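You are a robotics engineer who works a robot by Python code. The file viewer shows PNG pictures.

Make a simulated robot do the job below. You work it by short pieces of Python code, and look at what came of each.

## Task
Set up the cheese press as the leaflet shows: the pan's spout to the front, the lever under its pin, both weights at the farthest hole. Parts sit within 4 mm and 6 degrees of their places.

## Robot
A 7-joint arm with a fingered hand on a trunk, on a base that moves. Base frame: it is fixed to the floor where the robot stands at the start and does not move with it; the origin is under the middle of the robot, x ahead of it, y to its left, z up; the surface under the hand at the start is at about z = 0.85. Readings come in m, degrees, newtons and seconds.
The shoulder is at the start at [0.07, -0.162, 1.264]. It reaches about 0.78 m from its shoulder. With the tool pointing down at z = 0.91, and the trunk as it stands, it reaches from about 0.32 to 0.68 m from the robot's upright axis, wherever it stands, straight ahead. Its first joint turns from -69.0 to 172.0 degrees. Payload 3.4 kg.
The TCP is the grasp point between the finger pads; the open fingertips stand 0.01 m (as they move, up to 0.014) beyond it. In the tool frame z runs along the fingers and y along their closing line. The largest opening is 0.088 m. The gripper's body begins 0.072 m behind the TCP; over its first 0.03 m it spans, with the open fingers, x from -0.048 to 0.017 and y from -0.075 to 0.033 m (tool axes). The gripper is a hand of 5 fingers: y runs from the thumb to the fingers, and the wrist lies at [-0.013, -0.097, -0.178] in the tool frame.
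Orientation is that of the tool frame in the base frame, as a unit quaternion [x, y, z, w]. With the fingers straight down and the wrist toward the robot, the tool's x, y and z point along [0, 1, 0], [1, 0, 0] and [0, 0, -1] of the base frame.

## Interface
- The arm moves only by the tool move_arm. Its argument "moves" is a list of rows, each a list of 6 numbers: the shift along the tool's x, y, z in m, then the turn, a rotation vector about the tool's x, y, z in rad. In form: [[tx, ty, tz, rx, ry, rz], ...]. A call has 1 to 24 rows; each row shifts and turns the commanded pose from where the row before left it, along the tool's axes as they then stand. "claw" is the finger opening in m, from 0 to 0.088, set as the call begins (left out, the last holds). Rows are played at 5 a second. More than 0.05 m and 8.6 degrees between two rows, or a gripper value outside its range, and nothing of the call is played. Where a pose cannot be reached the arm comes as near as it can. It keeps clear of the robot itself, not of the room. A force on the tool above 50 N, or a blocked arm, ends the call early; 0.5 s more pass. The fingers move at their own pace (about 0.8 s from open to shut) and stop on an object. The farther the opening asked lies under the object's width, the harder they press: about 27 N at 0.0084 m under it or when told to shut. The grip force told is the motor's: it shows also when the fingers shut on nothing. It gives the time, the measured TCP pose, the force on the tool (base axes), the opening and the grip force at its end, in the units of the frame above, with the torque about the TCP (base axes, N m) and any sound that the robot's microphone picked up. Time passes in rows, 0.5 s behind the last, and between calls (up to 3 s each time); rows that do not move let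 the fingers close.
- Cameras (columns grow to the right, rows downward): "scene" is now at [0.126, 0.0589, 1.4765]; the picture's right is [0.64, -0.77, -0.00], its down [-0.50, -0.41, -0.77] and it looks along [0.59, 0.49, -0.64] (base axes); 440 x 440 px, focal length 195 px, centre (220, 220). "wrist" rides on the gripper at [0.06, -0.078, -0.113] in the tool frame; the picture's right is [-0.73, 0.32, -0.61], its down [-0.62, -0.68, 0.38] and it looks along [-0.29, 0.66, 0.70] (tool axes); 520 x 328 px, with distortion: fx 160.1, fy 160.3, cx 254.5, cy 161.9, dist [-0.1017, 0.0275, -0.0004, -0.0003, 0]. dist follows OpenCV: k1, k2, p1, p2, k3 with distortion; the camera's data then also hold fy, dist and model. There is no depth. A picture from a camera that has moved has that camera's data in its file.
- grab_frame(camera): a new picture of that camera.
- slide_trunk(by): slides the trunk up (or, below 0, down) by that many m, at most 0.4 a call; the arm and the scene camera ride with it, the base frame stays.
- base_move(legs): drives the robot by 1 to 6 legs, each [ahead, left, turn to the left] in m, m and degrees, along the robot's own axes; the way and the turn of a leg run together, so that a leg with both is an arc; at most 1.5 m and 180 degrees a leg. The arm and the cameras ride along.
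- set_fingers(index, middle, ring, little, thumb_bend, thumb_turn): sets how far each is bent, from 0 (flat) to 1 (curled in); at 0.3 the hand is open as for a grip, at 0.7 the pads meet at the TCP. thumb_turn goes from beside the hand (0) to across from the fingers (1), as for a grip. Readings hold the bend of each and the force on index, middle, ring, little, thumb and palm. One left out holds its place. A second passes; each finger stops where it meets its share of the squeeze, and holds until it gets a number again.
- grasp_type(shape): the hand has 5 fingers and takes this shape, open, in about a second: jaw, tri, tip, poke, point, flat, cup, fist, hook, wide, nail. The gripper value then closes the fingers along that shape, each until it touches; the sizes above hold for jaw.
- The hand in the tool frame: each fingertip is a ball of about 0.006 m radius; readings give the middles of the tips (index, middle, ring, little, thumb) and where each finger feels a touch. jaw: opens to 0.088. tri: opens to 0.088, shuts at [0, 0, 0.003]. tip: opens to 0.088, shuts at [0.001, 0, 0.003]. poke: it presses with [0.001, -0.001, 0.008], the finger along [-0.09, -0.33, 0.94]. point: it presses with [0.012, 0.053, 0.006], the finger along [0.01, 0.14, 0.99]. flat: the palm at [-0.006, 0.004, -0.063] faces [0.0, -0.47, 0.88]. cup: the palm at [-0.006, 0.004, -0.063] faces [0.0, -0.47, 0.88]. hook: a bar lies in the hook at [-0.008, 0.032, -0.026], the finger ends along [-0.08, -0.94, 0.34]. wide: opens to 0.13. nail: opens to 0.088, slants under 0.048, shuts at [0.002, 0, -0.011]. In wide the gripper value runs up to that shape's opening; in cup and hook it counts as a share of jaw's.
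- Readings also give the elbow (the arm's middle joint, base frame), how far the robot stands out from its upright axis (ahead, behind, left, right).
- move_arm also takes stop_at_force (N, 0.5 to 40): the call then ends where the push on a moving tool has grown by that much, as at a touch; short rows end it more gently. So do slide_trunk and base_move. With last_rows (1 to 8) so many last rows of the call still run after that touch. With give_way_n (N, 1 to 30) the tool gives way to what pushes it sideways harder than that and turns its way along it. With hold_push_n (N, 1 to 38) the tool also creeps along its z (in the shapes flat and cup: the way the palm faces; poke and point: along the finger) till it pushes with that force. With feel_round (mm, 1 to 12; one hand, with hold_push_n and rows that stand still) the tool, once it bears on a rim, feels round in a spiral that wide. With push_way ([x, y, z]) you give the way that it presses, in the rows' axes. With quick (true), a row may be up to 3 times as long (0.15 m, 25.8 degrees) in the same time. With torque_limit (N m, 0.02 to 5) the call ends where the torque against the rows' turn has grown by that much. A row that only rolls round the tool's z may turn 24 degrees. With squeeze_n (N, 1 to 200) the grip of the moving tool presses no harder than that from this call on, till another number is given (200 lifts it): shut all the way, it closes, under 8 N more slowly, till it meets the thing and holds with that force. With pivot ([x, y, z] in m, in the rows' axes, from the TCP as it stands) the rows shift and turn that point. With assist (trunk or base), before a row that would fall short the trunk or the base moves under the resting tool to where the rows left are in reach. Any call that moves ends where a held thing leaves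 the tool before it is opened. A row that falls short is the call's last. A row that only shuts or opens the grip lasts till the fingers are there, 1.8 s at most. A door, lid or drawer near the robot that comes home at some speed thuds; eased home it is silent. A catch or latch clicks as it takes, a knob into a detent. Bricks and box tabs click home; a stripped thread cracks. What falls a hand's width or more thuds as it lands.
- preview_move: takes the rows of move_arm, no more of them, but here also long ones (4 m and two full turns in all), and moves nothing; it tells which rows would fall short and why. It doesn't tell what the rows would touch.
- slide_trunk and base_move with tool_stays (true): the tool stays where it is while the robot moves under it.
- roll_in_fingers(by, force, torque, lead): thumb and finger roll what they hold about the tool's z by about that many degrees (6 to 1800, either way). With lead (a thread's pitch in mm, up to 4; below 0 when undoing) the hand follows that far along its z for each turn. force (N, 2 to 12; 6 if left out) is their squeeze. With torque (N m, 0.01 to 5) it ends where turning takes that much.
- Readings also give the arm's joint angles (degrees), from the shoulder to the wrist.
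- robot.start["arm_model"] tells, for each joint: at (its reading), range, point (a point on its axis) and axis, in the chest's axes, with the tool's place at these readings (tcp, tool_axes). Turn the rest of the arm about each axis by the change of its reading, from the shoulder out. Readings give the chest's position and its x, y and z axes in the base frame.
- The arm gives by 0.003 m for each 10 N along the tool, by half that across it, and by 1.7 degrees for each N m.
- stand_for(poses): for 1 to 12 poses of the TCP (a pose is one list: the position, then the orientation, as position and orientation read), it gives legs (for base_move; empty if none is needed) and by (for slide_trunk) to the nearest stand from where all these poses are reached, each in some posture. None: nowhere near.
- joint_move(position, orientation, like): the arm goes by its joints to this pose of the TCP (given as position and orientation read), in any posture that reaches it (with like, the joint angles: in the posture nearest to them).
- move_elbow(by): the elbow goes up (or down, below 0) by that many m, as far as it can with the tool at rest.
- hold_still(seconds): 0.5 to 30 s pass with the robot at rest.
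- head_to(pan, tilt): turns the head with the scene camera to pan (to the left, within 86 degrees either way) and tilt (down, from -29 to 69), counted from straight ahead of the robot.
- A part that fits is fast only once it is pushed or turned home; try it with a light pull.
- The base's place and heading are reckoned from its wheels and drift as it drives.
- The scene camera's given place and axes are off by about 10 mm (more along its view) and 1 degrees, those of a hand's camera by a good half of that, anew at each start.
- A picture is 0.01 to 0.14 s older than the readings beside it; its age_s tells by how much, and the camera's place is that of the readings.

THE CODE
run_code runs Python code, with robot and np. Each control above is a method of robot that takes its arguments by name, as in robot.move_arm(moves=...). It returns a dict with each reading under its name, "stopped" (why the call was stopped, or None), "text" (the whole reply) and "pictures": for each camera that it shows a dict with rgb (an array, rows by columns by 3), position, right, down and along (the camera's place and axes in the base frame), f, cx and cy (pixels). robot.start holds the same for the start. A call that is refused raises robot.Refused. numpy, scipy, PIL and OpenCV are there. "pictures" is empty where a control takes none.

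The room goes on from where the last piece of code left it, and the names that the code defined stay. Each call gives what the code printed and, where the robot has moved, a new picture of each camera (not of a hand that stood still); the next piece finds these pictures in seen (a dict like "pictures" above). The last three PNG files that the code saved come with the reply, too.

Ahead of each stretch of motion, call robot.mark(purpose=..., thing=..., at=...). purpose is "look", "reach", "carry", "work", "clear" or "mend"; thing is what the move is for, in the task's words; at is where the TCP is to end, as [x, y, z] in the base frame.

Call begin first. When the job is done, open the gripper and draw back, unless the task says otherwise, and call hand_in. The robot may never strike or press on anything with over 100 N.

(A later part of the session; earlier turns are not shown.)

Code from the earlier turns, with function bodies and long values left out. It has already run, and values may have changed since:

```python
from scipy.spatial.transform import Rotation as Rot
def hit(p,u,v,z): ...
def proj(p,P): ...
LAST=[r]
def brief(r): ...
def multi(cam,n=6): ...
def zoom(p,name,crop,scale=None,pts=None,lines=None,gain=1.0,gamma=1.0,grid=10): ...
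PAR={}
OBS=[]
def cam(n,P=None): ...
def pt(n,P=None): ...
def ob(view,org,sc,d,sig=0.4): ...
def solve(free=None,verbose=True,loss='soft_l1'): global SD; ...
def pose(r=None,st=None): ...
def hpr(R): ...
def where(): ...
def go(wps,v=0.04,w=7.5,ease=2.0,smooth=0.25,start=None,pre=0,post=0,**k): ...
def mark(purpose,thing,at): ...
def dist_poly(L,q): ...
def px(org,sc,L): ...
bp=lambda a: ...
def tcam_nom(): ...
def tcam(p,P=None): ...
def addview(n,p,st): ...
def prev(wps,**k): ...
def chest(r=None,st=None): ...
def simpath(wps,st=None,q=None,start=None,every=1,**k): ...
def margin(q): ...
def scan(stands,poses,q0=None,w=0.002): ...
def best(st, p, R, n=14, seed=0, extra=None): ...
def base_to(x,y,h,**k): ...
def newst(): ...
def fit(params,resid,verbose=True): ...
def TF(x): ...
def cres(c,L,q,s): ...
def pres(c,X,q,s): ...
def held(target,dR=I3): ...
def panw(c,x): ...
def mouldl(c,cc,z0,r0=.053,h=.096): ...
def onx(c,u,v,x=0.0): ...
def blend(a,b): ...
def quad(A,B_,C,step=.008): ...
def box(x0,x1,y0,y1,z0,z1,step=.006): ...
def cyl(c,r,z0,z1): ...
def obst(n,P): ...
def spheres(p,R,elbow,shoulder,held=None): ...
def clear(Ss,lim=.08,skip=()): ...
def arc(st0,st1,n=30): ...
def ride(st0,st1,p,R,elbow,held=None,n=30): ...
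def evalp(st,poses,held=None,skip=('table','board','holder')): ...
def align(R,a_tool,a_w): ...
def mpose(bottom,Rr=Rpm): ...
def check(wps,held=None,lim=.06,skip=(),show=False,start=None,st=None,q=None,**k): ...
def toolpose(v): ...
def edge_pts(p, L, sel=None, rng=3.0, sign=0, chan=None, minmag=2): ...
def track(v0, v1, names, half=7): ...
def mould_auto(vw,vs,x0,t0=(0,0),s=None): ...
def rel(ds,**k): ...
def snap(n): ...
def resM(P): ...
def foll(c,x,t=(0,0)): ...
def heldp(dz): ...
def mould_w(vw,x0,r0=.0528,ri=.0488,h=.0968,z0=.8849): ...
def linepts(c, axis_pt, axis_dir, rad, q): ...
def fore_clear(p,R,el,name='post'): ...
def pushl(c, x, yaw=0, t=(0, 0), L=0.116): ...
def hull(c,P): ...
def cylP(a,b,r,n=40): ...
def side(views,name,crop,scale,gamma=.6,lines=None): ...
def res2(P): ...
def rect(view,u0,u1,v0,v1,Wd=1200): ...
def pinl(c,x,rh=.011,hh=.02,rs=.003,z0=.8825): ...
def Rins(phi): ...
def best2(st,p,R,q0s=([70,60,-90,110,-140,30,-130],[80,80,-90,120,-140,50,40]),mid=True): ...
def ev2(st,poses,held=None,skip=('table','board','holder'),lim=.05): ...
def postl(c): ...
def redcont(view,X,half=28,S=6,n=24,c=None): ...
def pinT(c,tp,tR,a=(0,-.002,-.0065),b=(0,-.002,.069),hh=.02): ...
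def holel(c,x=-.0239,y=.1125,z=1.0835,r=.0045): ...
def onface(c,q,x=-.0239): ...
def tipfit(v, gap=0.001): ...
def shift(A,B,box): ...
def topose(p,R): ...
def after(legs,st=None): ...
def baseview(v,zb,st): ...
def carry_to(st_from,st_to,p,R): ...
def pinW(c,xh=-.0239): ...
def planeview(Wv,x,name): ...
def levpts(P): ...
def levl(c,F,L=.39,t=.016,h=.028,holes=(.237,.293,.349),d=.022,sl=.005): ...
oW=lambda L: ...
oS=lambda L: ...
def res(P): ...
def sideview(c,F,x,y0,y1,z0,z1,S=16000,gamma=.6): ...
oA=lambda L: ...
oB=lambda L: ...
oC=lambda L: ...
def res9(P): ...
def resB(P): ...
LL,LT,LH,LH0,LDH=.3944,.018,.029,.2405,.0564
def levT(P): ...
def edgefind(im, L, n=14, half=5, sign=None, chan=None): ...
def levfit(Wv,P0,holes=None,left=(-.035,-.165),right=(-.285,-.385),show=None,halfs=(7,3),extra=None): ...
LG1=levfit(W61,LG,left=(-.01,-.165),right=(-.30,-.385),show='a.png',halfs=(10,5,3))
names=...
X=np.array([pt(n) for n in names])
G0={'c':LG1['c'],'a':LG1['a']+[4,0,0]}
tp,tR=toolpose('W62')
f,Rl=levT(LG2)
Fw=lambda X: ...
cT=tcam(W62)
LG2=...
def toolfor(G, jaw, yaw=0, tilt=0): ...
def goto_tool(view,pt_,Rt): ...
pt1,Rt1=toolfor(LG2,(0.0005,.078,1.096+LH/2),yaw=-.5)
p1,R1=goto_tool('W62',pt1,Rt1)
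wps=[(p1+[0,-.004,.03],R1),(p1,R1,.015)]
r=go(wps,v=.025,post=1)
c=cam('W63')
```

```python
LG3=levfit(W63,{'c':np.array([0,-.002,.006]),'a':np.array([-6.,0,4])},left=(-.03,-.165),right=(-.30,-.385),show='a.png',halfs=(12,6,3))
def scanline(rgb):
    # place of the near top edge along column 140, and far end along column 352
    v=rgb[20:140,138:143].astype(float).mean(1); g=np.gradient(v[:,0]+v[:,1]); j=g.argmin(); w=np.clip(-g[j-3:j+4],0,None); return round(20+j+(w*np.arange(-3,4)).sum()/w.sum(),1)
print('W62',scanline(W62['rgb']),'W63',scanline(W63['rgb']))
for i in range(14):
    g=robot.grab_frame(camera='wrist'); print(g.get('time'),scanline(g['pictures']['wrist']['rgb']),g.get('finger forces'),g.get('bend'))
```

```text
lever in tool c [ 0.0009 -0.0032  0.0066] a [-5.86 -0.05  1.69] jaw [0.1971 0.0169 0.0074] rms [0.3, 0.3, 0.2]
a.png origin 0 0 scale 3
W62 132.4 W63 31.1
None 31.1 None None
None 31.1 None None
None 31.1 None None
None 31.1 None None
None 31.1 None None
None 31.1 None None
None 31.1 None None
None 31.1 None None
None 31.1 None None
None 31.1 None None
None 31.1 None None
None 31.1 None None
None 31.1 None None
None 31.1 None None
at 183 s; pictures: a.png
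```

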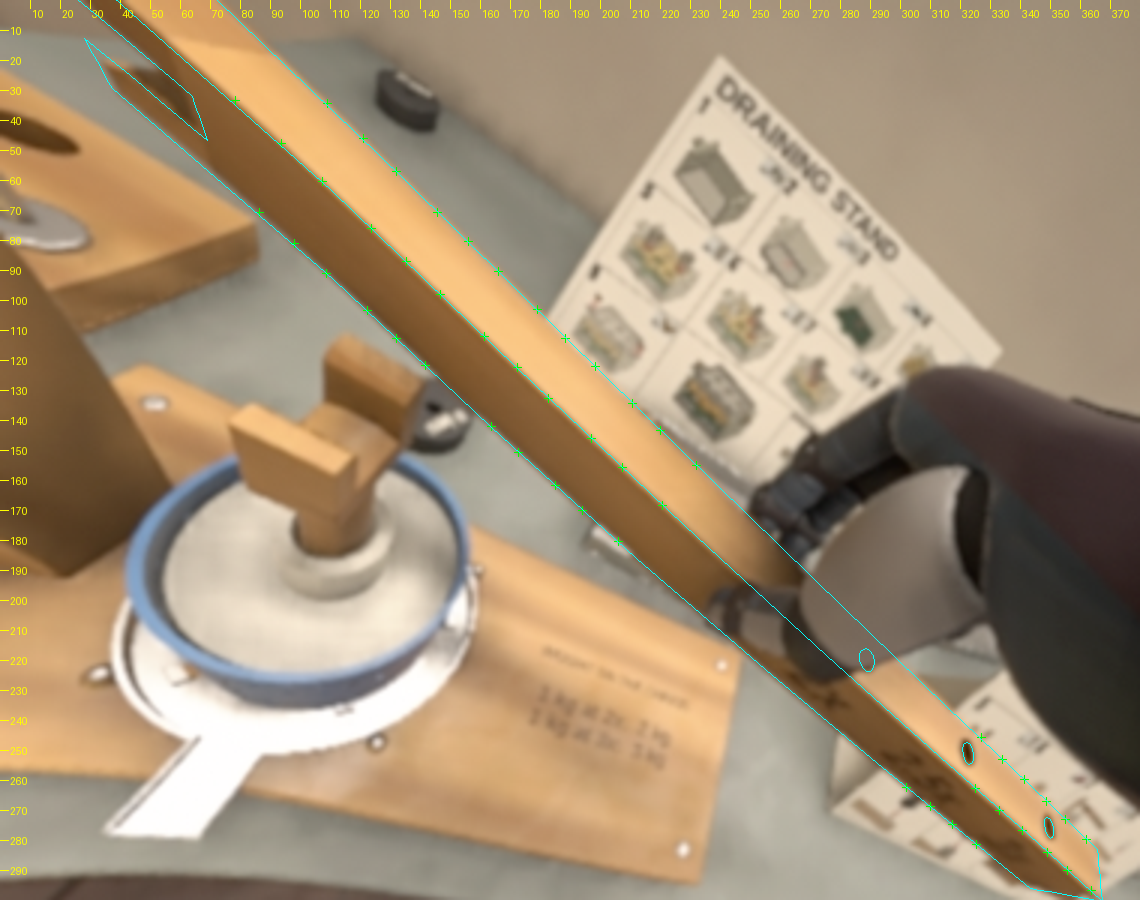

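```python
def quickfit(Wv,G):
    import io,contextlib
    best_=None
    for y0 in (G['a'][0],G['a'][0]+3,G['a'][0]-3,G['a'][0]+6,G['a'][0]-6,G['a'][0]+9,G['a'][0]+12,G['a'][0]+15,G['a'][0]-9):
        s=io.StringIO()
        try:
            with contextlib.redirect_stdout(s): P=levfit(Wv,{'c':np.array([0,-.0028,.0065]),'a':np.array([y0,0,3.5])},left=(-.03,-.165),right=(None,None),halfs=(10,5,3))
        except Exception as e: continue
        rms=eval(s.getvalue().split('rms')[1]); sc=sum(rms)+abs(P['a'][1])*.3
        if best_ is None or sc<best_[0]: best_=(sc,P,s.getvalue())
        if sc<1.2: break
    print(best_[2].strip()); return best_[1]
G=LG3
for i in range(4):
    r=robot.hold_still(seconds=0.5); LAST[0]=r
    Wv=multi('wrist',2); print(r['time'],r['finger forces'],r['bend'],r['fingertips'][:2],r['fingertips'][4]); G=quickfit(Wv,G)
```

```text
183.6 [16.1, 10.2, 0.1, 0.0, 26.4, 0.0] [0.67, 0.66, 1.0, 1.0, 0.63, 1.0] [[0.0068, 0.0097, 0.0025], [-0.0071, 0.0097, 0.0029]] [0.0011, -0.0138, 0.0022]
lever in tool c [ 0.     -0.0028  0.0067] a [-0.81  0.39  2.51] jaw [0.1972 0.     0.0055] rms [0.2, 0.0, 1.3]
184.1 [15.4, 10.6, 0.0, 0.0, 26.1, 0.0] [0.67, 0.66, 1.0, 1.0, 0.63, 1.0] [[0.0068, 0.0093, 0.0024], [-0.007, 0.011, 0.003]] [-0.0007, -0.014, 0.0011]
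lever in tool c [-0.0003 -0.0032  0.0061] a [3.04 0.28 3.55] jaw [ 0.1967 -0.0135  0.0045] rms [0.1, 0.1, 1.3]
184.6 [15.4, 10.6, 0.0, 0.0, 26.1, 0.1] [0.67, 0.66, 1.0, 1.0, 0.63, 1.0] [[0.0068, 0.0093, 0.0024], [-0.007, 0.011, 0.003]] [-0.0007, -0.014, 0.0011]
lever in tool c [-0.0003 -0.0032  0.006 ] a [3.27 0.28 3.57] jaw [ 0.1966 -0.0143  0.0044] rms [0.1, 0.0, 1.0]
185.1 [15.3, 11.8, 0.1, 0.0, 26.8, 0.0] [0.68, 0.65, 1.0, 1.0, 0.63, 1.0] [[0.0068, 0.0093, 0.0024], [-0.0036, 0.0119, 0.0025]] [-0.0019, -0.014, 0.0016]
lever in tool c [ 0.0001 -0.0027  0.0065] a [11.55  1.07  3.56] jaw [ 0.1933 -0.0419  0.0005] rms [0.1, 0.2, 1.8]
at 185 s; pictures: scene, wrist
```

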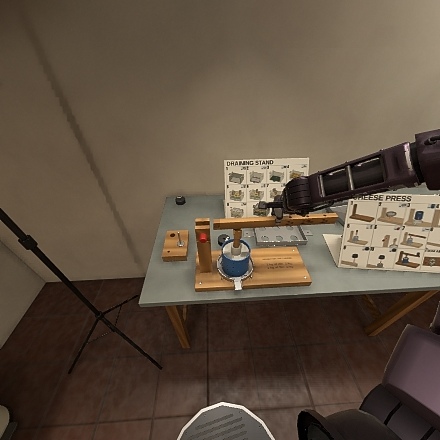

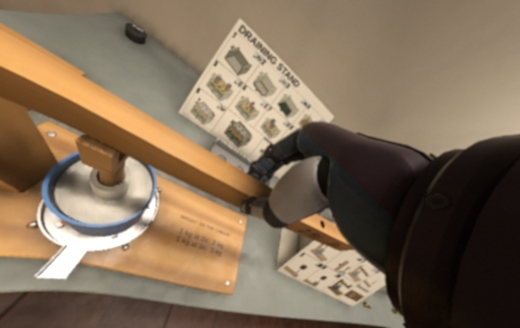

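```python
LOG=[]
def watch(ds,G):
    for d in ds:
        r=robot.hold_still(seconds=d); LAST[0]=r
        Wv=multi('wrist',1); print(r['time'],Wv.get('age_s'),r['finger forces'][:2],r['finger forces'][4],r['bend'],r['wrist_torque'],end=' | '); G=quickfit(Wv,G); LOG.append((r['time'],G['a'][0]))
    return G
G=watch([.6,.7,.75,.6],G)
```

```text
185.7 0.077 [15.2, 12.1] 27.4 [0.68, 0.65, 1.0, 1.0, 0.63, 1.0] [0.01, -0.02, -0.02] | lever in tool c [ 0.0001 -0.0027  0.0065] a [9.84 1.23 2.77] jaw [ 0.1943 -0.0362  0.0007] rms [0.1, 0.1, 0.5]
186.4 0.078 [17.4, 7.9] 25.4 [0.67, 0.69, 1.0, 1.0, 0.63, 0.99] [-0.03, 0.01, -0.01] | lever in tool c [-0.0002 -0.0028  0.0051] a [14.4   5.97  3.11] jaw [ 0.1898 -0.0506 -0.0174] rms [1.6, 1.8, 1.0]
187.2 0.08 [17.9, 7.8] 25.6 [0.67, 0.68, 1.0, 1.0, 0.63, 0.99] [-0.02, 0.0, -0.01] | lever in tool c [-0.0009 -0.0042  0.0116] a [12.08  4.02  8.56] jaw [ 0.1914 -0.043  -0.008 ] rms [0.6, 2.1, 0.9]
187.8 0.081 [16.0, 9.2] 25.0 [0.67, 0.66, 1.0, 1.0, 0.63, 1.0] [0.04, 0.03, 0.01] | lever in tool c [-0.0001 -0.0026  0.0067] a [0.65 0.91 2.34] jaw [ 0.1971 -0.0047  0.0035] rms [0.1, 0.1, 0.7]
at 188 s; pictures: scene, wrist
```

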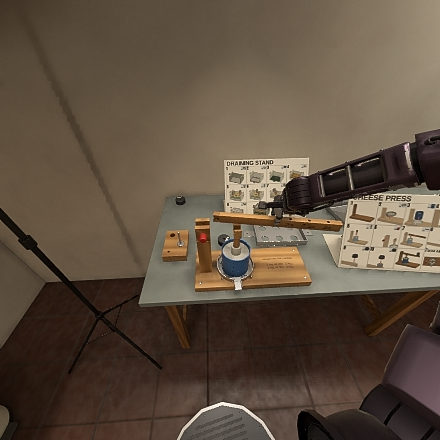

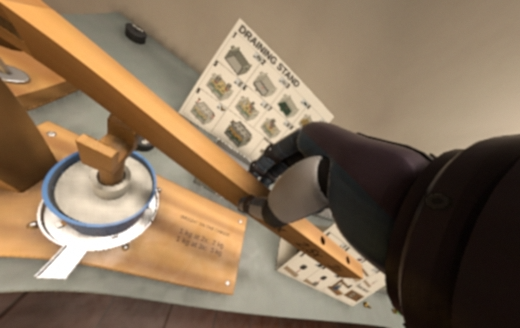

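```python
def quickfit(Wv,G,verbose=True,cands=None):
    import io,contextlib
    best_=None
    for y0 in cands or (G['a'][0],3,0,6,-3,9,-6,12,-9,-12,15):
        s=io.StringIO()
        try:
            with contextlib.redirect_stdout(s): P=levfit(Wv,{'c':np.array([0,-.0028,.0065]),'a':np.array([y0,.5,3.])},left=(-.03,-.165),right=(None,None),halfs=(10,5,3))
        except Exception as e: continue
        rms=eval(s.getvalue().split('rms')[1]); sc=rms[0]+rms[1]+.3*rms[2]+abs(P['a'][1])*.1
        if best_ is None or sc<best_[0]: best_=(sc,P,s.getvalue())
        if sc<.9: break
    if verbose: print(best_[2].strip())
    return best_[1]
mark("mend","lever",pose()[0])
r=robot.move_arm(moves=[[0]*6]*8,squeeze_n=12); brief(r)
G=quickfit(multi('wrist',1),G)
G=watch([.6,.65,.6],G)
```

```text
stopped: None | time 189.5 | position [0.533, 0.0764, 1.1177] | force [-0.3, 0.8, -1.5] | wrist_torque [0.01, 0.01, 0.05] | width 0.0106 | grip_force 12.0 | finger forces [7.6, 3.6, 0.1, 0.0, 11.2, 0.1] | joint angles [-44.4, 133.1, 19.9, 110.9, -125.6, 42.5, -80.4] | elbow [0.2353, 0.0233, 1.4408] | robot x, y, heading [0.0247, 0.4231, -4.8] | trunk travel left (down, up) [-0.79, 0.15]
   extra: {'mean force': [0.07, -0.06, -1.47], 'touch': [[0.0069, 0.0063, 0.0027], [-0.0065, 0.0071, 0.0032], None, None, [0.0011, -0.0111, 0.0029]], "joints allow a turn about the tool's z of": [60.0, -40.0]}
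lever in tool c [-0.     -0.0029  0.0068] a [1.69 1.28 2.14] jaw [ 0.1971 -0.0085  0.0022] rms [0.2, 0.1, 1.2]
190.1 0.095 [7.4, 3.6] 11.2 [0.66, 0.65, 1.0, 1.0, 0.64, 1.0] [-0.03, 0.01, 0.0] | lever in tool c [-0.0001 -0.0028  0.0068] a [1.26 2.01 1.81] jaw [ 0.1969 -0.0069 -0.0003] rms [0.1, 0.0, 0.4]
190.8 0.096 [7.4, 3.6] 11.2 [0.66, 0.65, 1.0, 1.0, 0.64, 1.0] [0.0, -0.01, 0.02] | lever in tool c [-0.     -0.0029  0.0066] a [1.22 1.54 1.95] jaw [ 0.197  -0.0069  0.0012] rms [0.2, 0.0, 0.1]
191.4 0.098 [7.5, 3.6] 11.2 [0.66, 0.65, 1.0, 1.0, 0.64, 1.0] [-0.01, -0.02, 0.03] | lever in tool c [ 0.     -0.0027  0.0068] a [1.36 1.74 1.99] jaw [ 0.1971 -0.0072  0.0007] rms [0.2, 0.0, 0.2]
at 191 s; pictures: scene, wrist
```

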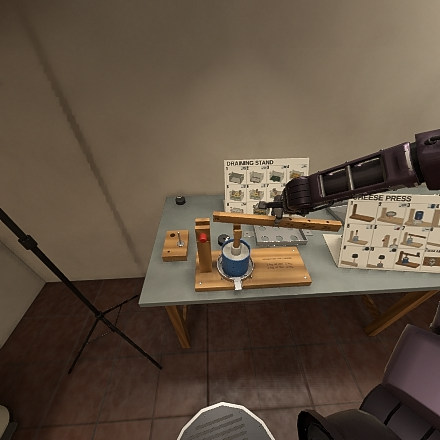

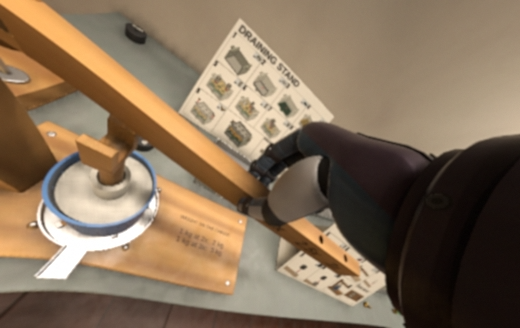

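```python
snap(64)
zoom(W64,'b.png',(300,215,375,290),scale=12,gamma=.7)
LG4=levfit(W64,G,left=(-.03,-.165),right=(-.30,-.385),show='a.png',halfs=(4,3))
zoom(W64,'c.png',(0,100,260,300),scale=5,gamma=.8)
```

```text
b.png origin 300 215 scale 12
lever in tool c [-0.0001 -0.0028  0.0066] a [1.28 1.64 1.79] jaw [ 0.197  -0.0071  0.0008] rms [0.3, 0.2, 0.3]
a.png origin 0 0 scale 3
c.png origin 0 100 scale 5
at 191 s; pictures: b.png, a.png, c.png
```

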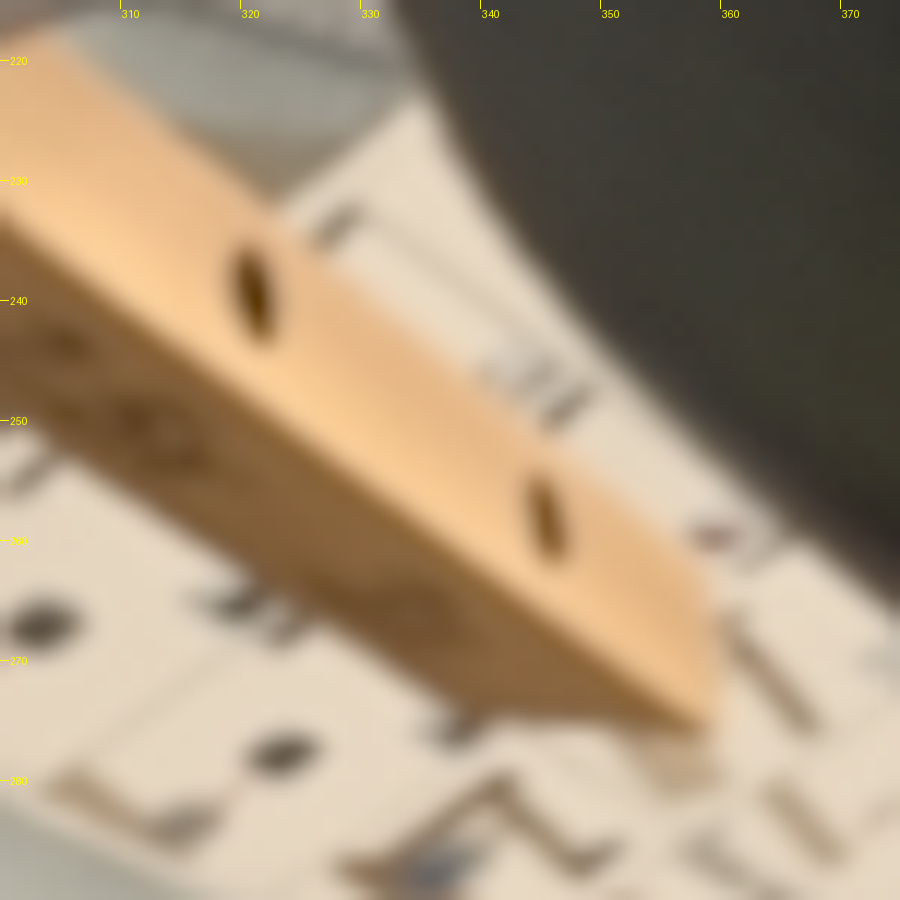

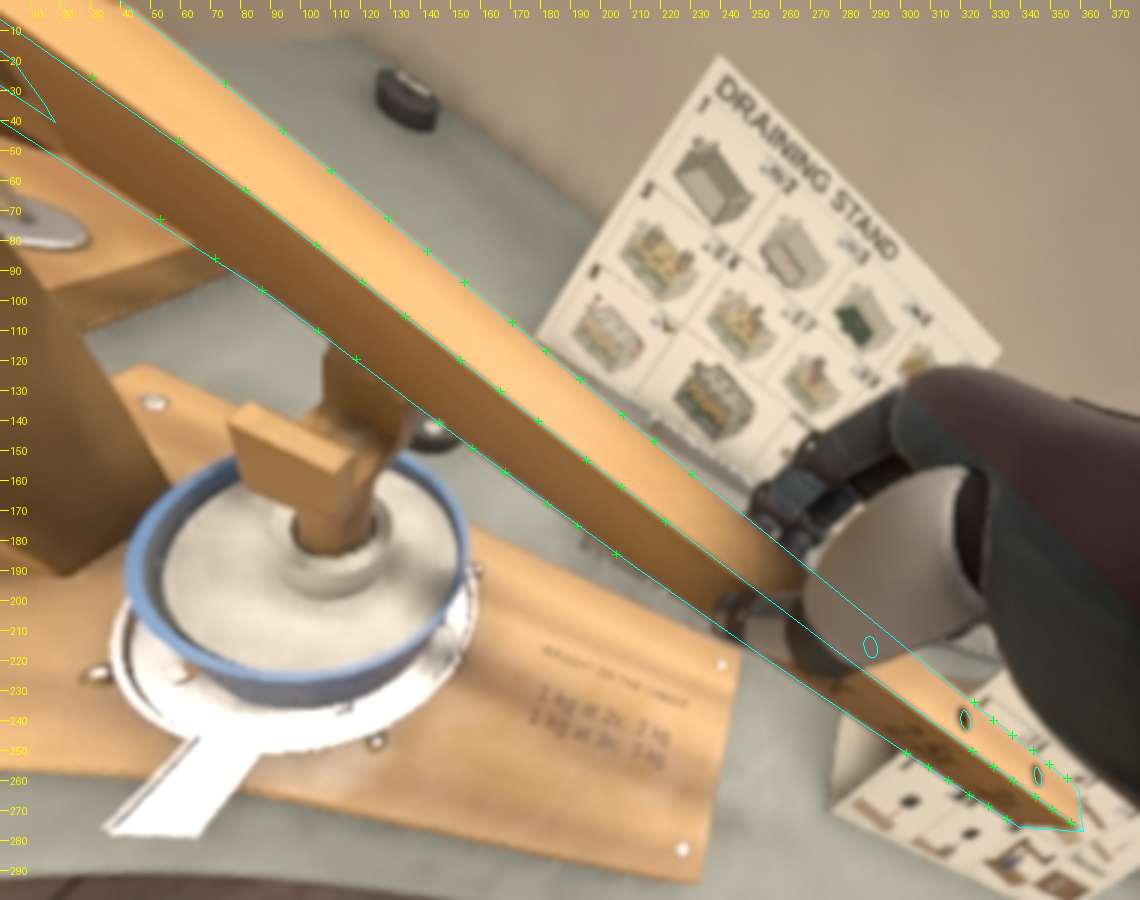

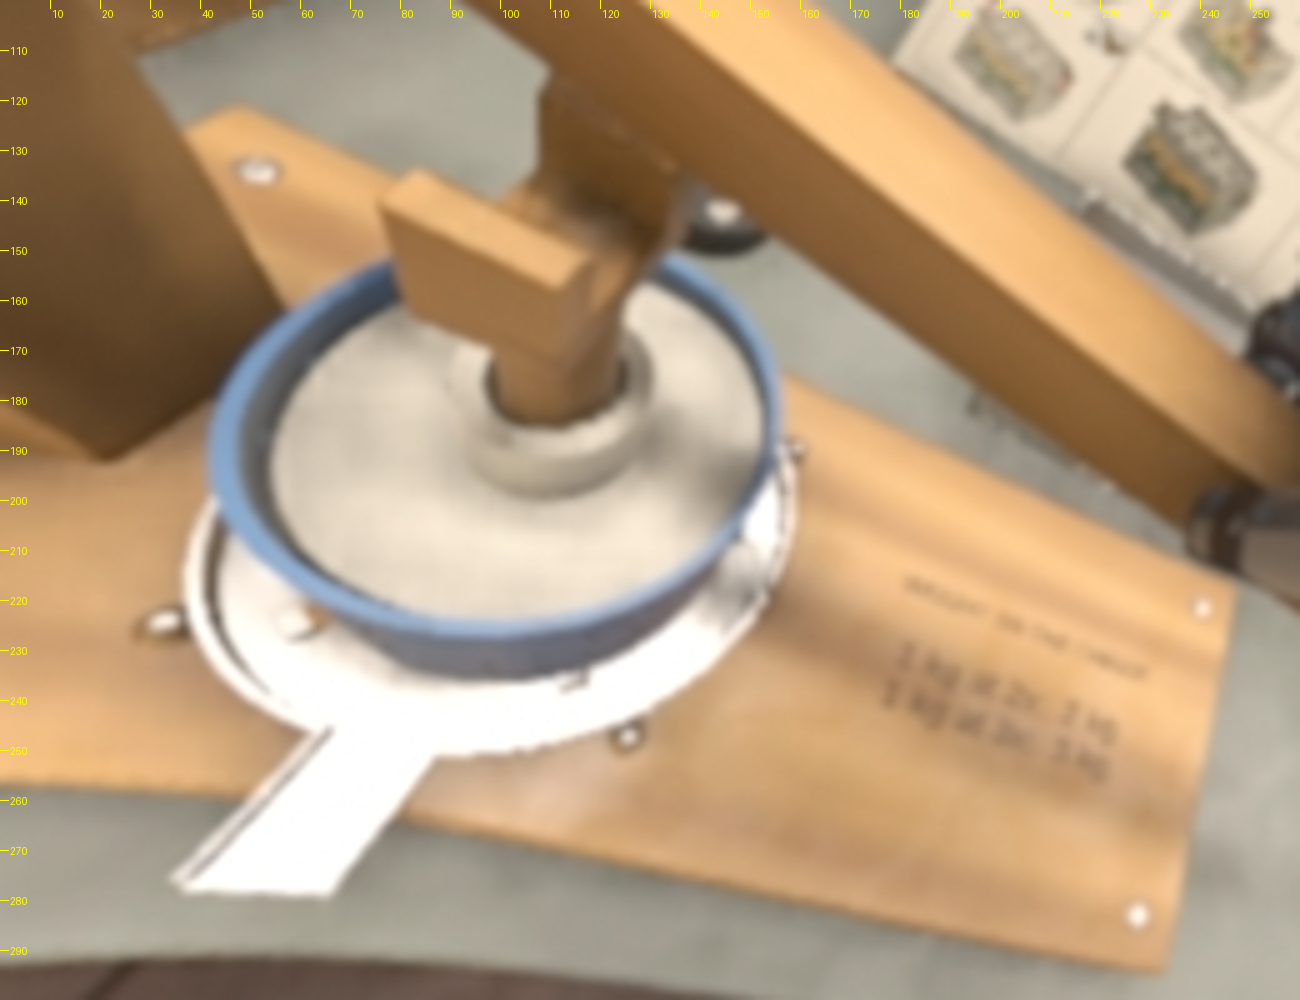

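```python
ob('W64',(0,100),5,{'scrBL':(258,171,.5),'scrBR':(1202,608,.4),'scrFR':(1138,915,.4),'studFL':(163,623,.7),'studFR':(627,735,.6),'studBR':(796,450,.7),'brdFR':(1165,975,.6),'brdBR':(1240,590,.6),'brdBL':(238,104,.8),'pbFR':(108,463,.8)})
solve(free=['v_W64'],verbose=False); print([(o[1],np.round(proj(cam('W64'),pt(o[1]))[0]-[o[2],o[3]],1).tolist()) for o in OBS if o[0]=='W64'],PAR['v_W64'])
LG4=levfit(W64,LG4,left=(-.03,-.165),right=(-.30,-.385),halfs=(3,),holes=px((300,215),12,[(255,294),(547,519)]))
c=cam('W64'); print('front prong top',[hit(c,*q,1.0876).round(4).tolist() for q in px((0,100),5,[(378,203),(418,169),(592,258),(558,291)])])
c=cam('W63'); print('back prong top',[hit(c,*q,1.0876).round(4).tolist() for q in px((0,20),5,[(580,450),(712,535)])])
pt1,Rt1=toolfor(LG4,(0.0005,.079,1.093+LH/2)); print(pt1,hpr(Rt1))
p1,R1=goto_tool('W64',pt1,Rt1)
mark("carry","lever",(0.003,-.07,1.089))
r=go([(p1,R1)],w=1.6,ease=2.5,smooth=.1,post=3)
snap(65)
LG5=levfit(W65,LG4,left=(-.03,-.165),right=(-.30,-.385),show='a.png',halfs=(5,3))
c=cam('W65'); zoom(W65,'b.png',(0,0,220,240),scale=5,gamma=.7,lines=postl(c)+pushl(c,(0.0007,0.0006,1.0876))[:1])
tp,tR=toolpose('W65'); f,Rl=levT(LG5); Fw=lambda X:tp+f(X)@tR.T
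zoom(S65,'c.png',(190,195,350,250),scale=8,gamma=.8,lines=levl(cam('S65'),Fw,LL,LT,LH,holes=[LH0+k*LDH for k in range(3)]))
print(Fw([(0,0,0),(0,-.079,0),(0,-LL,0)]),Rot.from_matrix(tR@Rl).as_euler('zxy',degrees=True))
```

```text
[('scrBL', [-0.6, -0.7]), ('scrBR', [0.1, 0.1]), ('scrFR', [0.1, 0.1]), ('studFL', [1.1, 0.2]), ('studFR', [-0.1, 0.7]), ('studBR', [-0.5, 0.3]), ('brdFR', [0.2, 0.0]), ('brdBR', [-0.5, -0.5]), ('brdBL', [0.3, -0.3]), ('pbFR', [0.2, 0.2])] [ 0.0002  0.0001 -0.0001  0.0001 -0.0001 -0.0002]
lever in tool c [ 0.0017 -0.0029  0.0064] a [1.28 1.61 1.81] jaw [ 0.1988 -0.0071  0.0008] rms [0.3, 0.3, 0.3, 0.4]
front prong top [[-0.0165, 0.0122, 1.0876], [-0.0095, 0.0126, 1.0876], [-0.0096, -0.0114, 1.0876], [-0.0166, -0.0111, 1.0876]]
back prong top [[0.0223, 0.0123, 1.0876], [0.021, -0.0115, 1.0876]]
[ 0.0032 -0.1198  1.1141] [-1.2  1.8 -1.6]
stopped: None | time 193.7 | position [0.5367, 0.0764, 1.1141] | force [-0.2, 0.3, -1.6] | wrist_torque [0.01, 0.02, 0.03] | width 0.0107 | grip_force 11.8 | finger forces [7.2, 3.8, 0.0, 0.0, 11.1, 0.0] | joint angles [-43.6, 134.8, 16.8, 107.5, -118.9, 34.1, -93.2] | elbow [0.2381, 0.0283, 1.4477] | robot x, y, heading [0.0247, 0.4231, -4.8] | trunk travel left (down, up) [-0.79, 0.15]
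   extra: {'mean force': [0.1, -0.12, -1.56], 'touch': [[0.0066, 0.008, 0.003], [-0.0079, 0.008, 0.0022], None, None, [0.0004, -0.0105, 0.0039]], "joints allow a turn about the tool's z of": [70.0, -20.0]}
  at [ 0.0042 -0.1186  1.1141] head/pitch/roll [-1.4  1.6 -1.5]
lever in tool c [ 0.0016 -0.0028  0.0062] a [0.83 0.72 1.97] jaw [ 0.1988 -0.0056  0.0036] rms [0.5, 0.3, 0.6]
a.png origin 0 0 scale 3
b.png origin 0 0 scale 5
c.png origin 190 195 scale 8
[[ 0.0029  0.0796  1.0916]
 [ 0.0022  0.0006  1.0925]
 [-0.0005 -0.3148  1.096 ]] [-0.5013 -0.6439  0.3176]
at 194 s; pictures: scene, wrist, a.png, b.png, c.png
```

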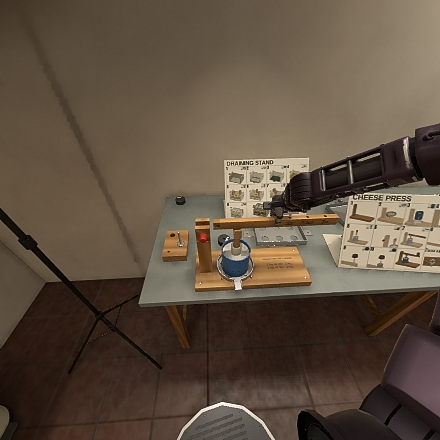

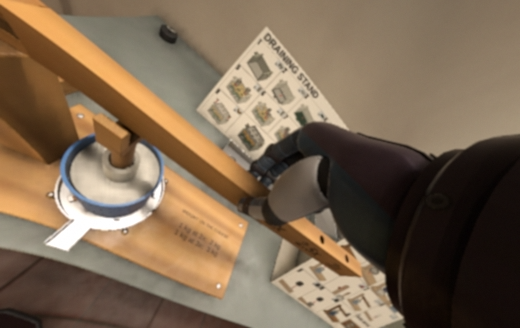

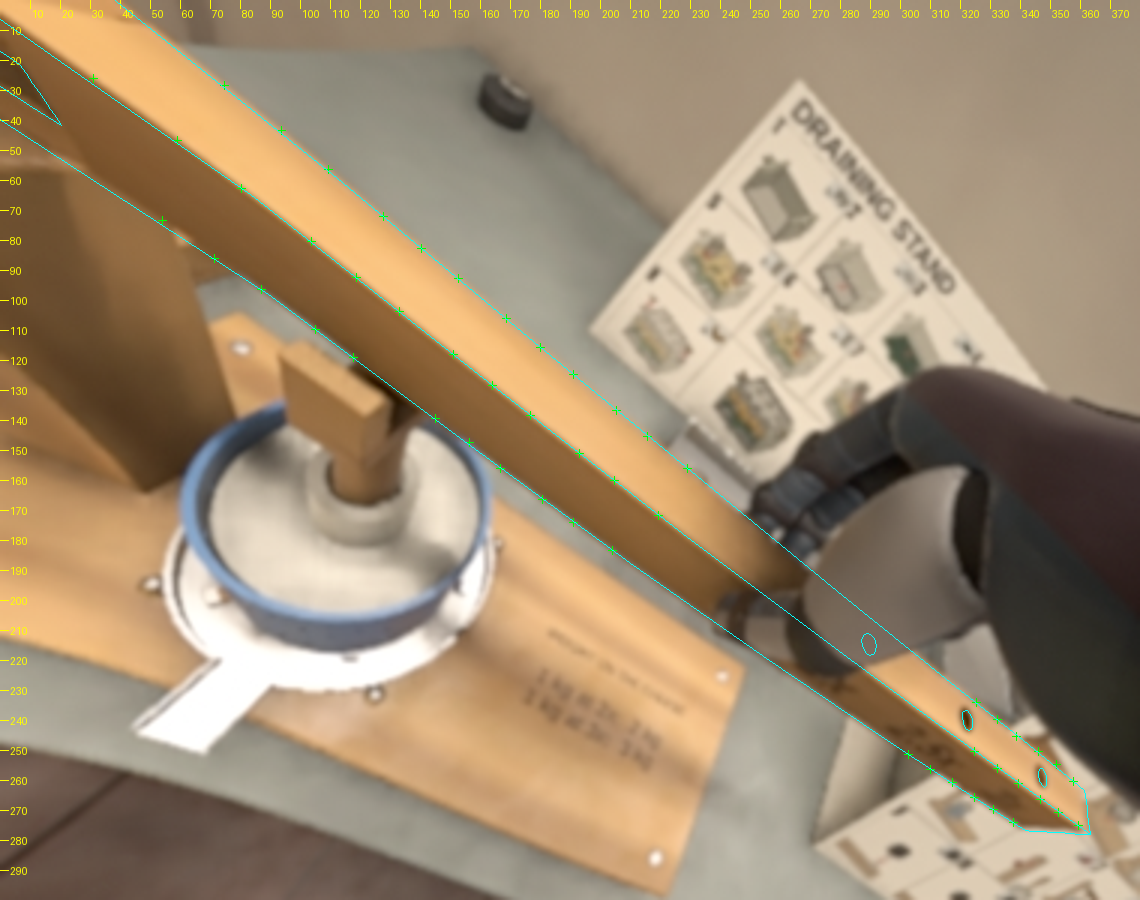

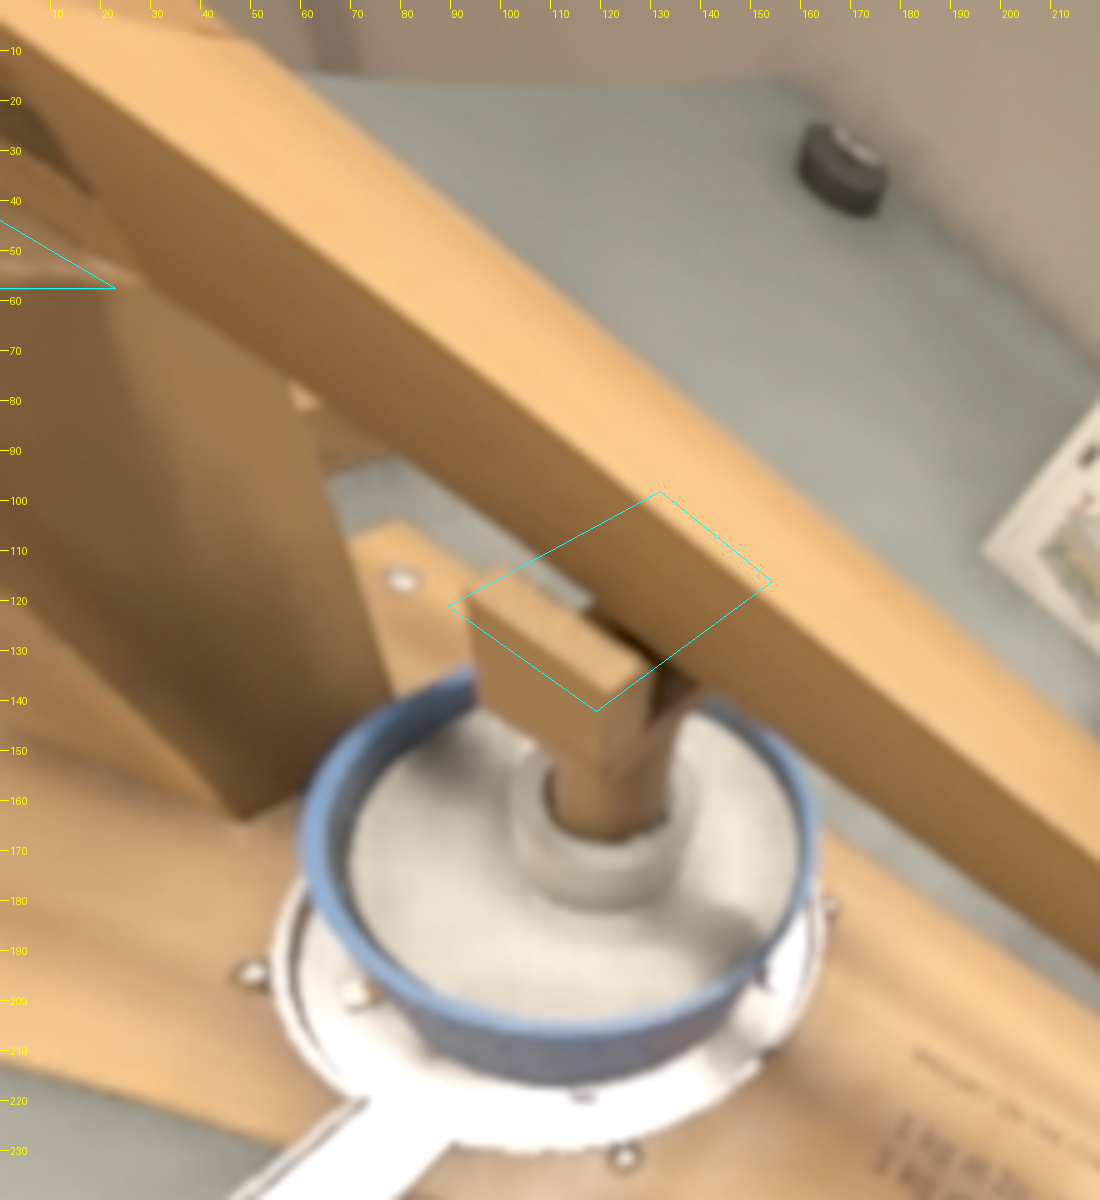

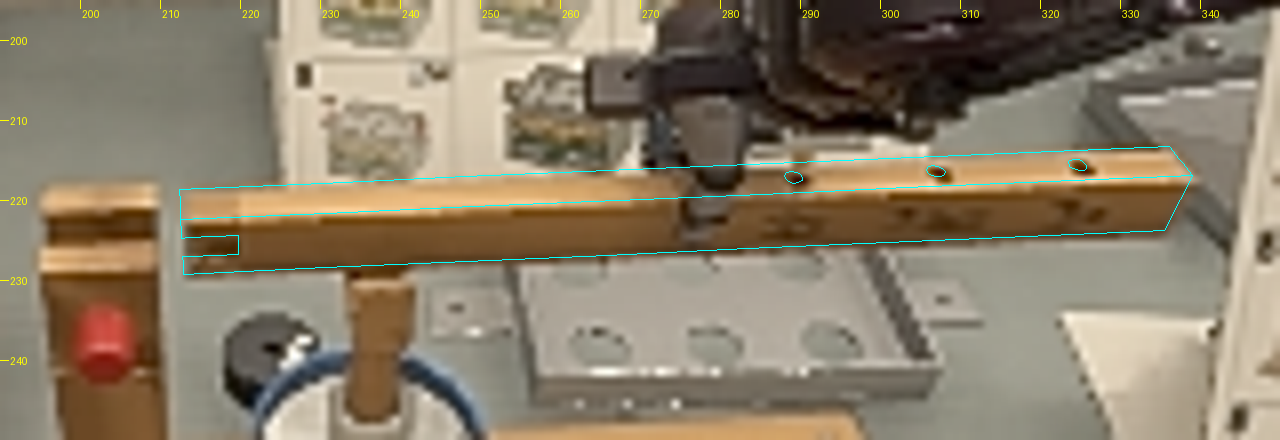

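```python
p,R=pose()
R1=Rot.from_euler('zx',[.3,.3],degrees=True).as_matrix()@R
r=go([(p+[-.0003,0,-.0238],R1)],v=.003,ease=2,smooth=.1,post=3,stop_at_force=3); print(r.get('mean force'))
snap(66)
LG6=levfit(W66,LG5,left=(-.03,-.165),right=(-.30,-.385),show='a.png',halfs=(5,3))
c=cam('W66'); zoom(W66,'b.png',(0,0,200,200),scale=6,gamma=.7,lines=postl(c))
tp,tR=toolpose('W66'); f,Rl=levT(LG6); Fw=lambda X:tp+f(X)@tR.T
zoom(S66,'c.png',(190,210,290,260),scale=13,gamma=.8,lines=levl(cam('S66'),Fw,LL,LT,LH,holes=[LH0+k*LDH for k in range(3)]))
print(Fw([(0,0,0),(0,-.079,0),(0,-LL,0)]),Rot.from_matrix(tR@Rl).as_euler('zxy',degrees=True))
```

```text
stopped: None | time 196.5 | position [0.5357, 0.0755, 1.0918] | force [0.1, -0.7, -1.6] | wrist_torque [0.01, -0.01, 0.02] | width 0.0108 | grip_force 11.3 | finger forces [6.9, 4.0, 0.0, 0.0, 11.0, 0.0] | joint angles [-48.0, 133.6, 18.4, 107.1, -124.6, 34.2, -89.6] | elbow [0.2468, 0.0224, 1.4324] | robot x, y, heading [0.0247, 0.4231, -4.8] | trunk travel left (down, up) [-0.79, 0.15]
   extra: {'mean force': [-0.09, -0.17, -1.4], 'touch': [[0.0068, 0.007, 0.0029], [-0.0084, 0.0077, 0.0029], None, None, [-0.0005, -0.0101, 0.0029]], "joints allow a turn about the tool's z of": [70.0, -30.0]}
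  at [ 0.0035 -0.1197  1.0918] head/pitch/roll [-0.9  1.6 -1.5]
[-0.09, -0.17, -1.4]
lever in tool c [ 0.0015 -0.0027  0.0064] a [2.43 1.63 2.33] jaw [ 0.1985 -0.0108  0.0005] rms [0.4, 0.4, 0.4]
a.png origin 0 0 scale 3
b.png origin 0 0 scale 6
c.png origin 190 210 scale 13
[[-0.0054  0.079   1.0718]
 [-0.0034 -0.      1.0714]
 [ 0.0048 -0.3153  1.0699]] [1.4927 0.2558 0.719 ]
at 197 s; pictures: scene, wrist, a.png, b.png, c.png
```

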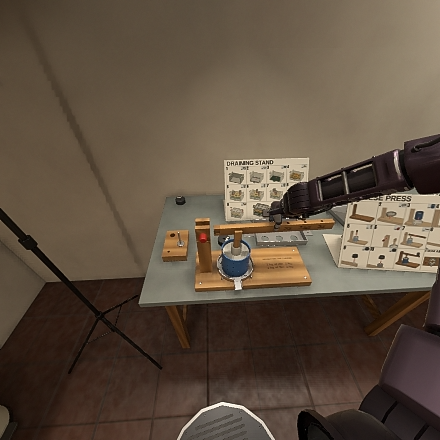

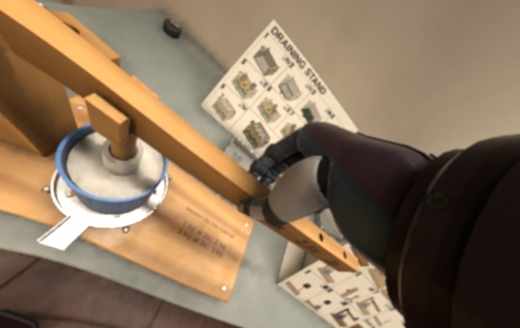

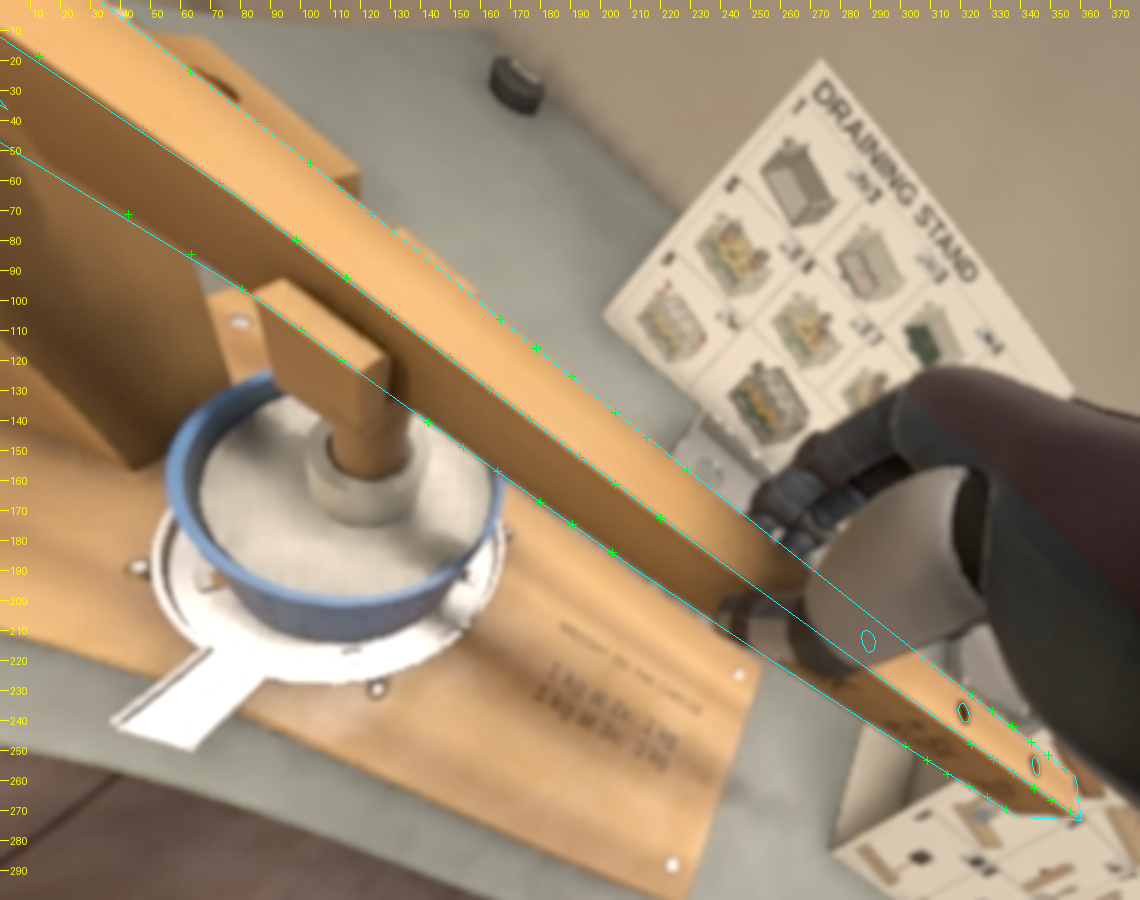

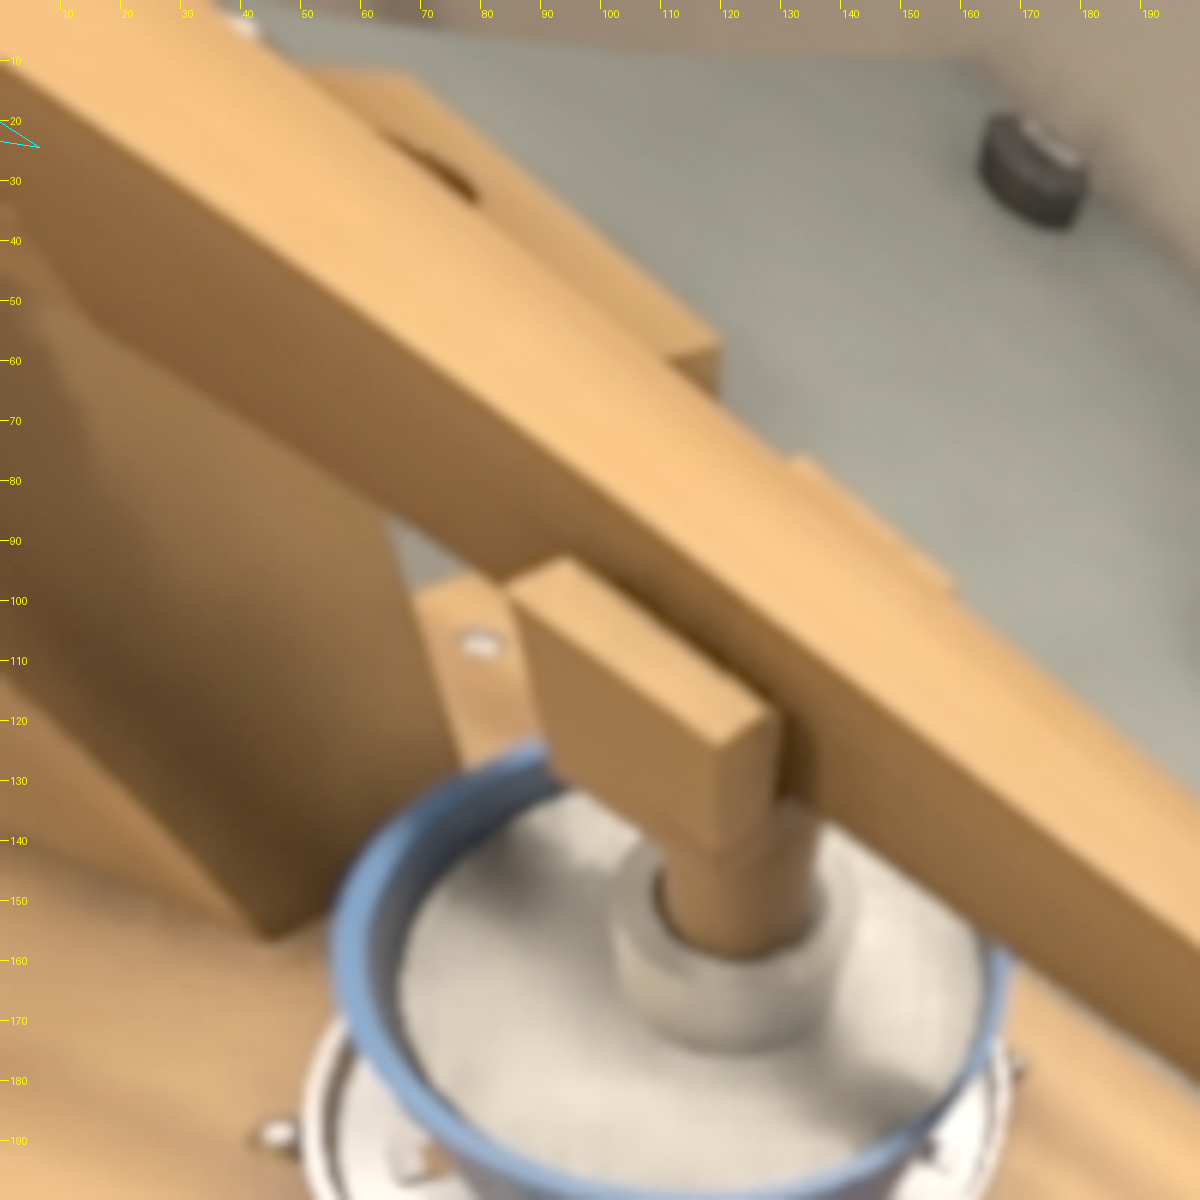

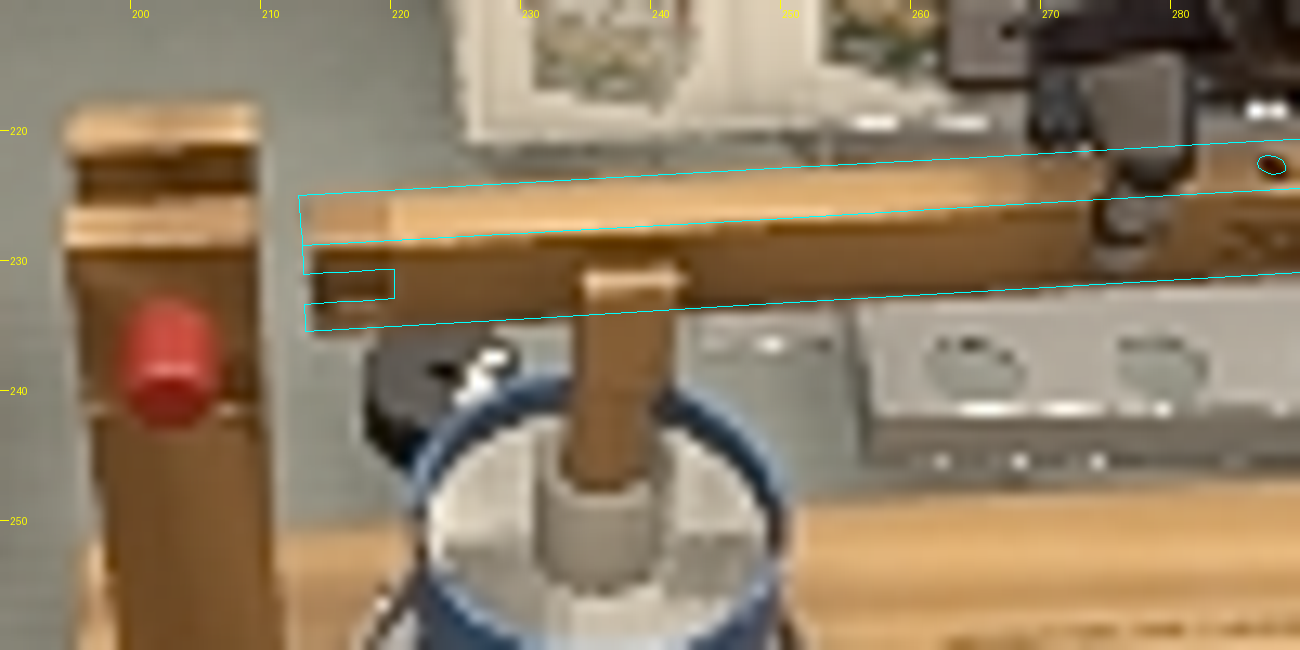

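```python
def autoreg(v0,v,names,half=7):
    out=track(v0,v,names,half); solve(free=['v_'+v],verbose=False)
    print(v,[(o[1],np.round(proj(cam(v),pt(o[1]))[0]-[o[2],o[3]],1).tolist()) for o in OBS if o[0]==v],PAR['v_'+v].round(4))
ob('W65',(0,0),5,{'scrBL':(402,580,.5),'studFL':(254,973,.7),'studFR':(625,1157,.6),'studBR':(830,906,.7),'brdBL':(400,519,.8),'pbFR':(245,822,.7)})
ob('W65',(0,0),3,{'scrBR':(722,676,.5),'scrFR':(655,858,.5),'brdFR':(668,896,.7),'brdBR':(746,669,.7),'dlTL':(799,79,.8),'dlBL':(588,330,.8)})
solve(free=['v_W65'],verbose=False)
LM=['scrBL','scrBR','scrFR','studFL','studFR','studBR','brdFR','brdBR','pbFR','dlTL','dlBL']
autoreg('W65','W66',LM)
def levw(v,G):
    tp,tR=toolpose(v); f,Rl=levT(G); Fw=lambda X:tp+f(X)@tR.T; J_=Fw([(0,0,LH/2),(0,-LL,LH/2)]); at=lambda y:J_[0]+(J_[1]-J_[0])*(y-J_[0,1])/(J_[1,1]-J_[0,1])
    print(v,'jaw',J_[0].round(4),'at fork',at(0).round(4),'at grip',at(tp[1]).round(4),'ypr',Rot.from_matrix(tR@Rl).as_euler('zxy',degrees=True).round(2)); return Fw
levw('W65',LG5); Fw=levw('W66',LG6)
c=cam('W66'); print('front prong top',[hit(c,*q,1.0876).round(4).tolist() for q in px((0,0),6,[(506,587),(568,555),(776,712),(720,747)])],'back outer',[hit(c,*q,1.0876).round(4).tolist() for q in px((0,0),6,[(803,455),(958,588)])])
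c=cam('W65'); print('W65 front prong top',[hit(c,*q,1.0876).round(4).tolist() for q in px((0,0),5,[(462,592),(503,566),(652,665),(612,695)])])
```

```text
W66 [('scrBL', [1.1, -0.5]), ('studFL', [0.8, 0.9]), ('studFR', [-0.2, 0.7]), ('studBR', [-0.5, -0.5]), ('pbFR', [-0.6, 0.2]), ('scrBR', [-0.3, 0.0]), ('scrFR', [-0.4, -0.0]), ('brdFR', [-0.6, 0.5]), ('brdBR', [0.2, -1.7]), ('dlTL', [0.7, -0.4]), ('dlBL', [-0.0, 0.2])] [-0.0001  0.0001  0.     -0.0001  0.0002  0.001 ]
W65 jaw [0.0022 0.0793 1.1059] at fork [0.0015 0.     1.1068] at grip [ 0.0003 -0.1194  1.1082] ypr [-0.56 -0.65  0.38]
W66 jaw [-0.0052  0.0789  1.0863] at fork [-0.0032  0.      1.0858] at grip [-0.0002 -0.1197  1.0852] ypr [1.45 0.29 0.7 ]
front prong top [[-0.0204, 0.0131, 1.0876], [-0.0132, 0.0138, 1.0876], [-0.0129, -0.0112, 1.0876], [-0.0205, -0.0111, 1.0876]] back outer [[0.0192, 0.0144, 1.0876], [0.0189, -0.0102, 1.0876]]
W65 front prong top [[-0.0167, 0.0127, 1.0876], [-0.0096, 0.0132, 1.0876], [-0.0081, -0.0109, 1.0876], [-0.0161, -0.0109, 1.0876]]
at 197 s; pictures: none, as the robot has not moved
```

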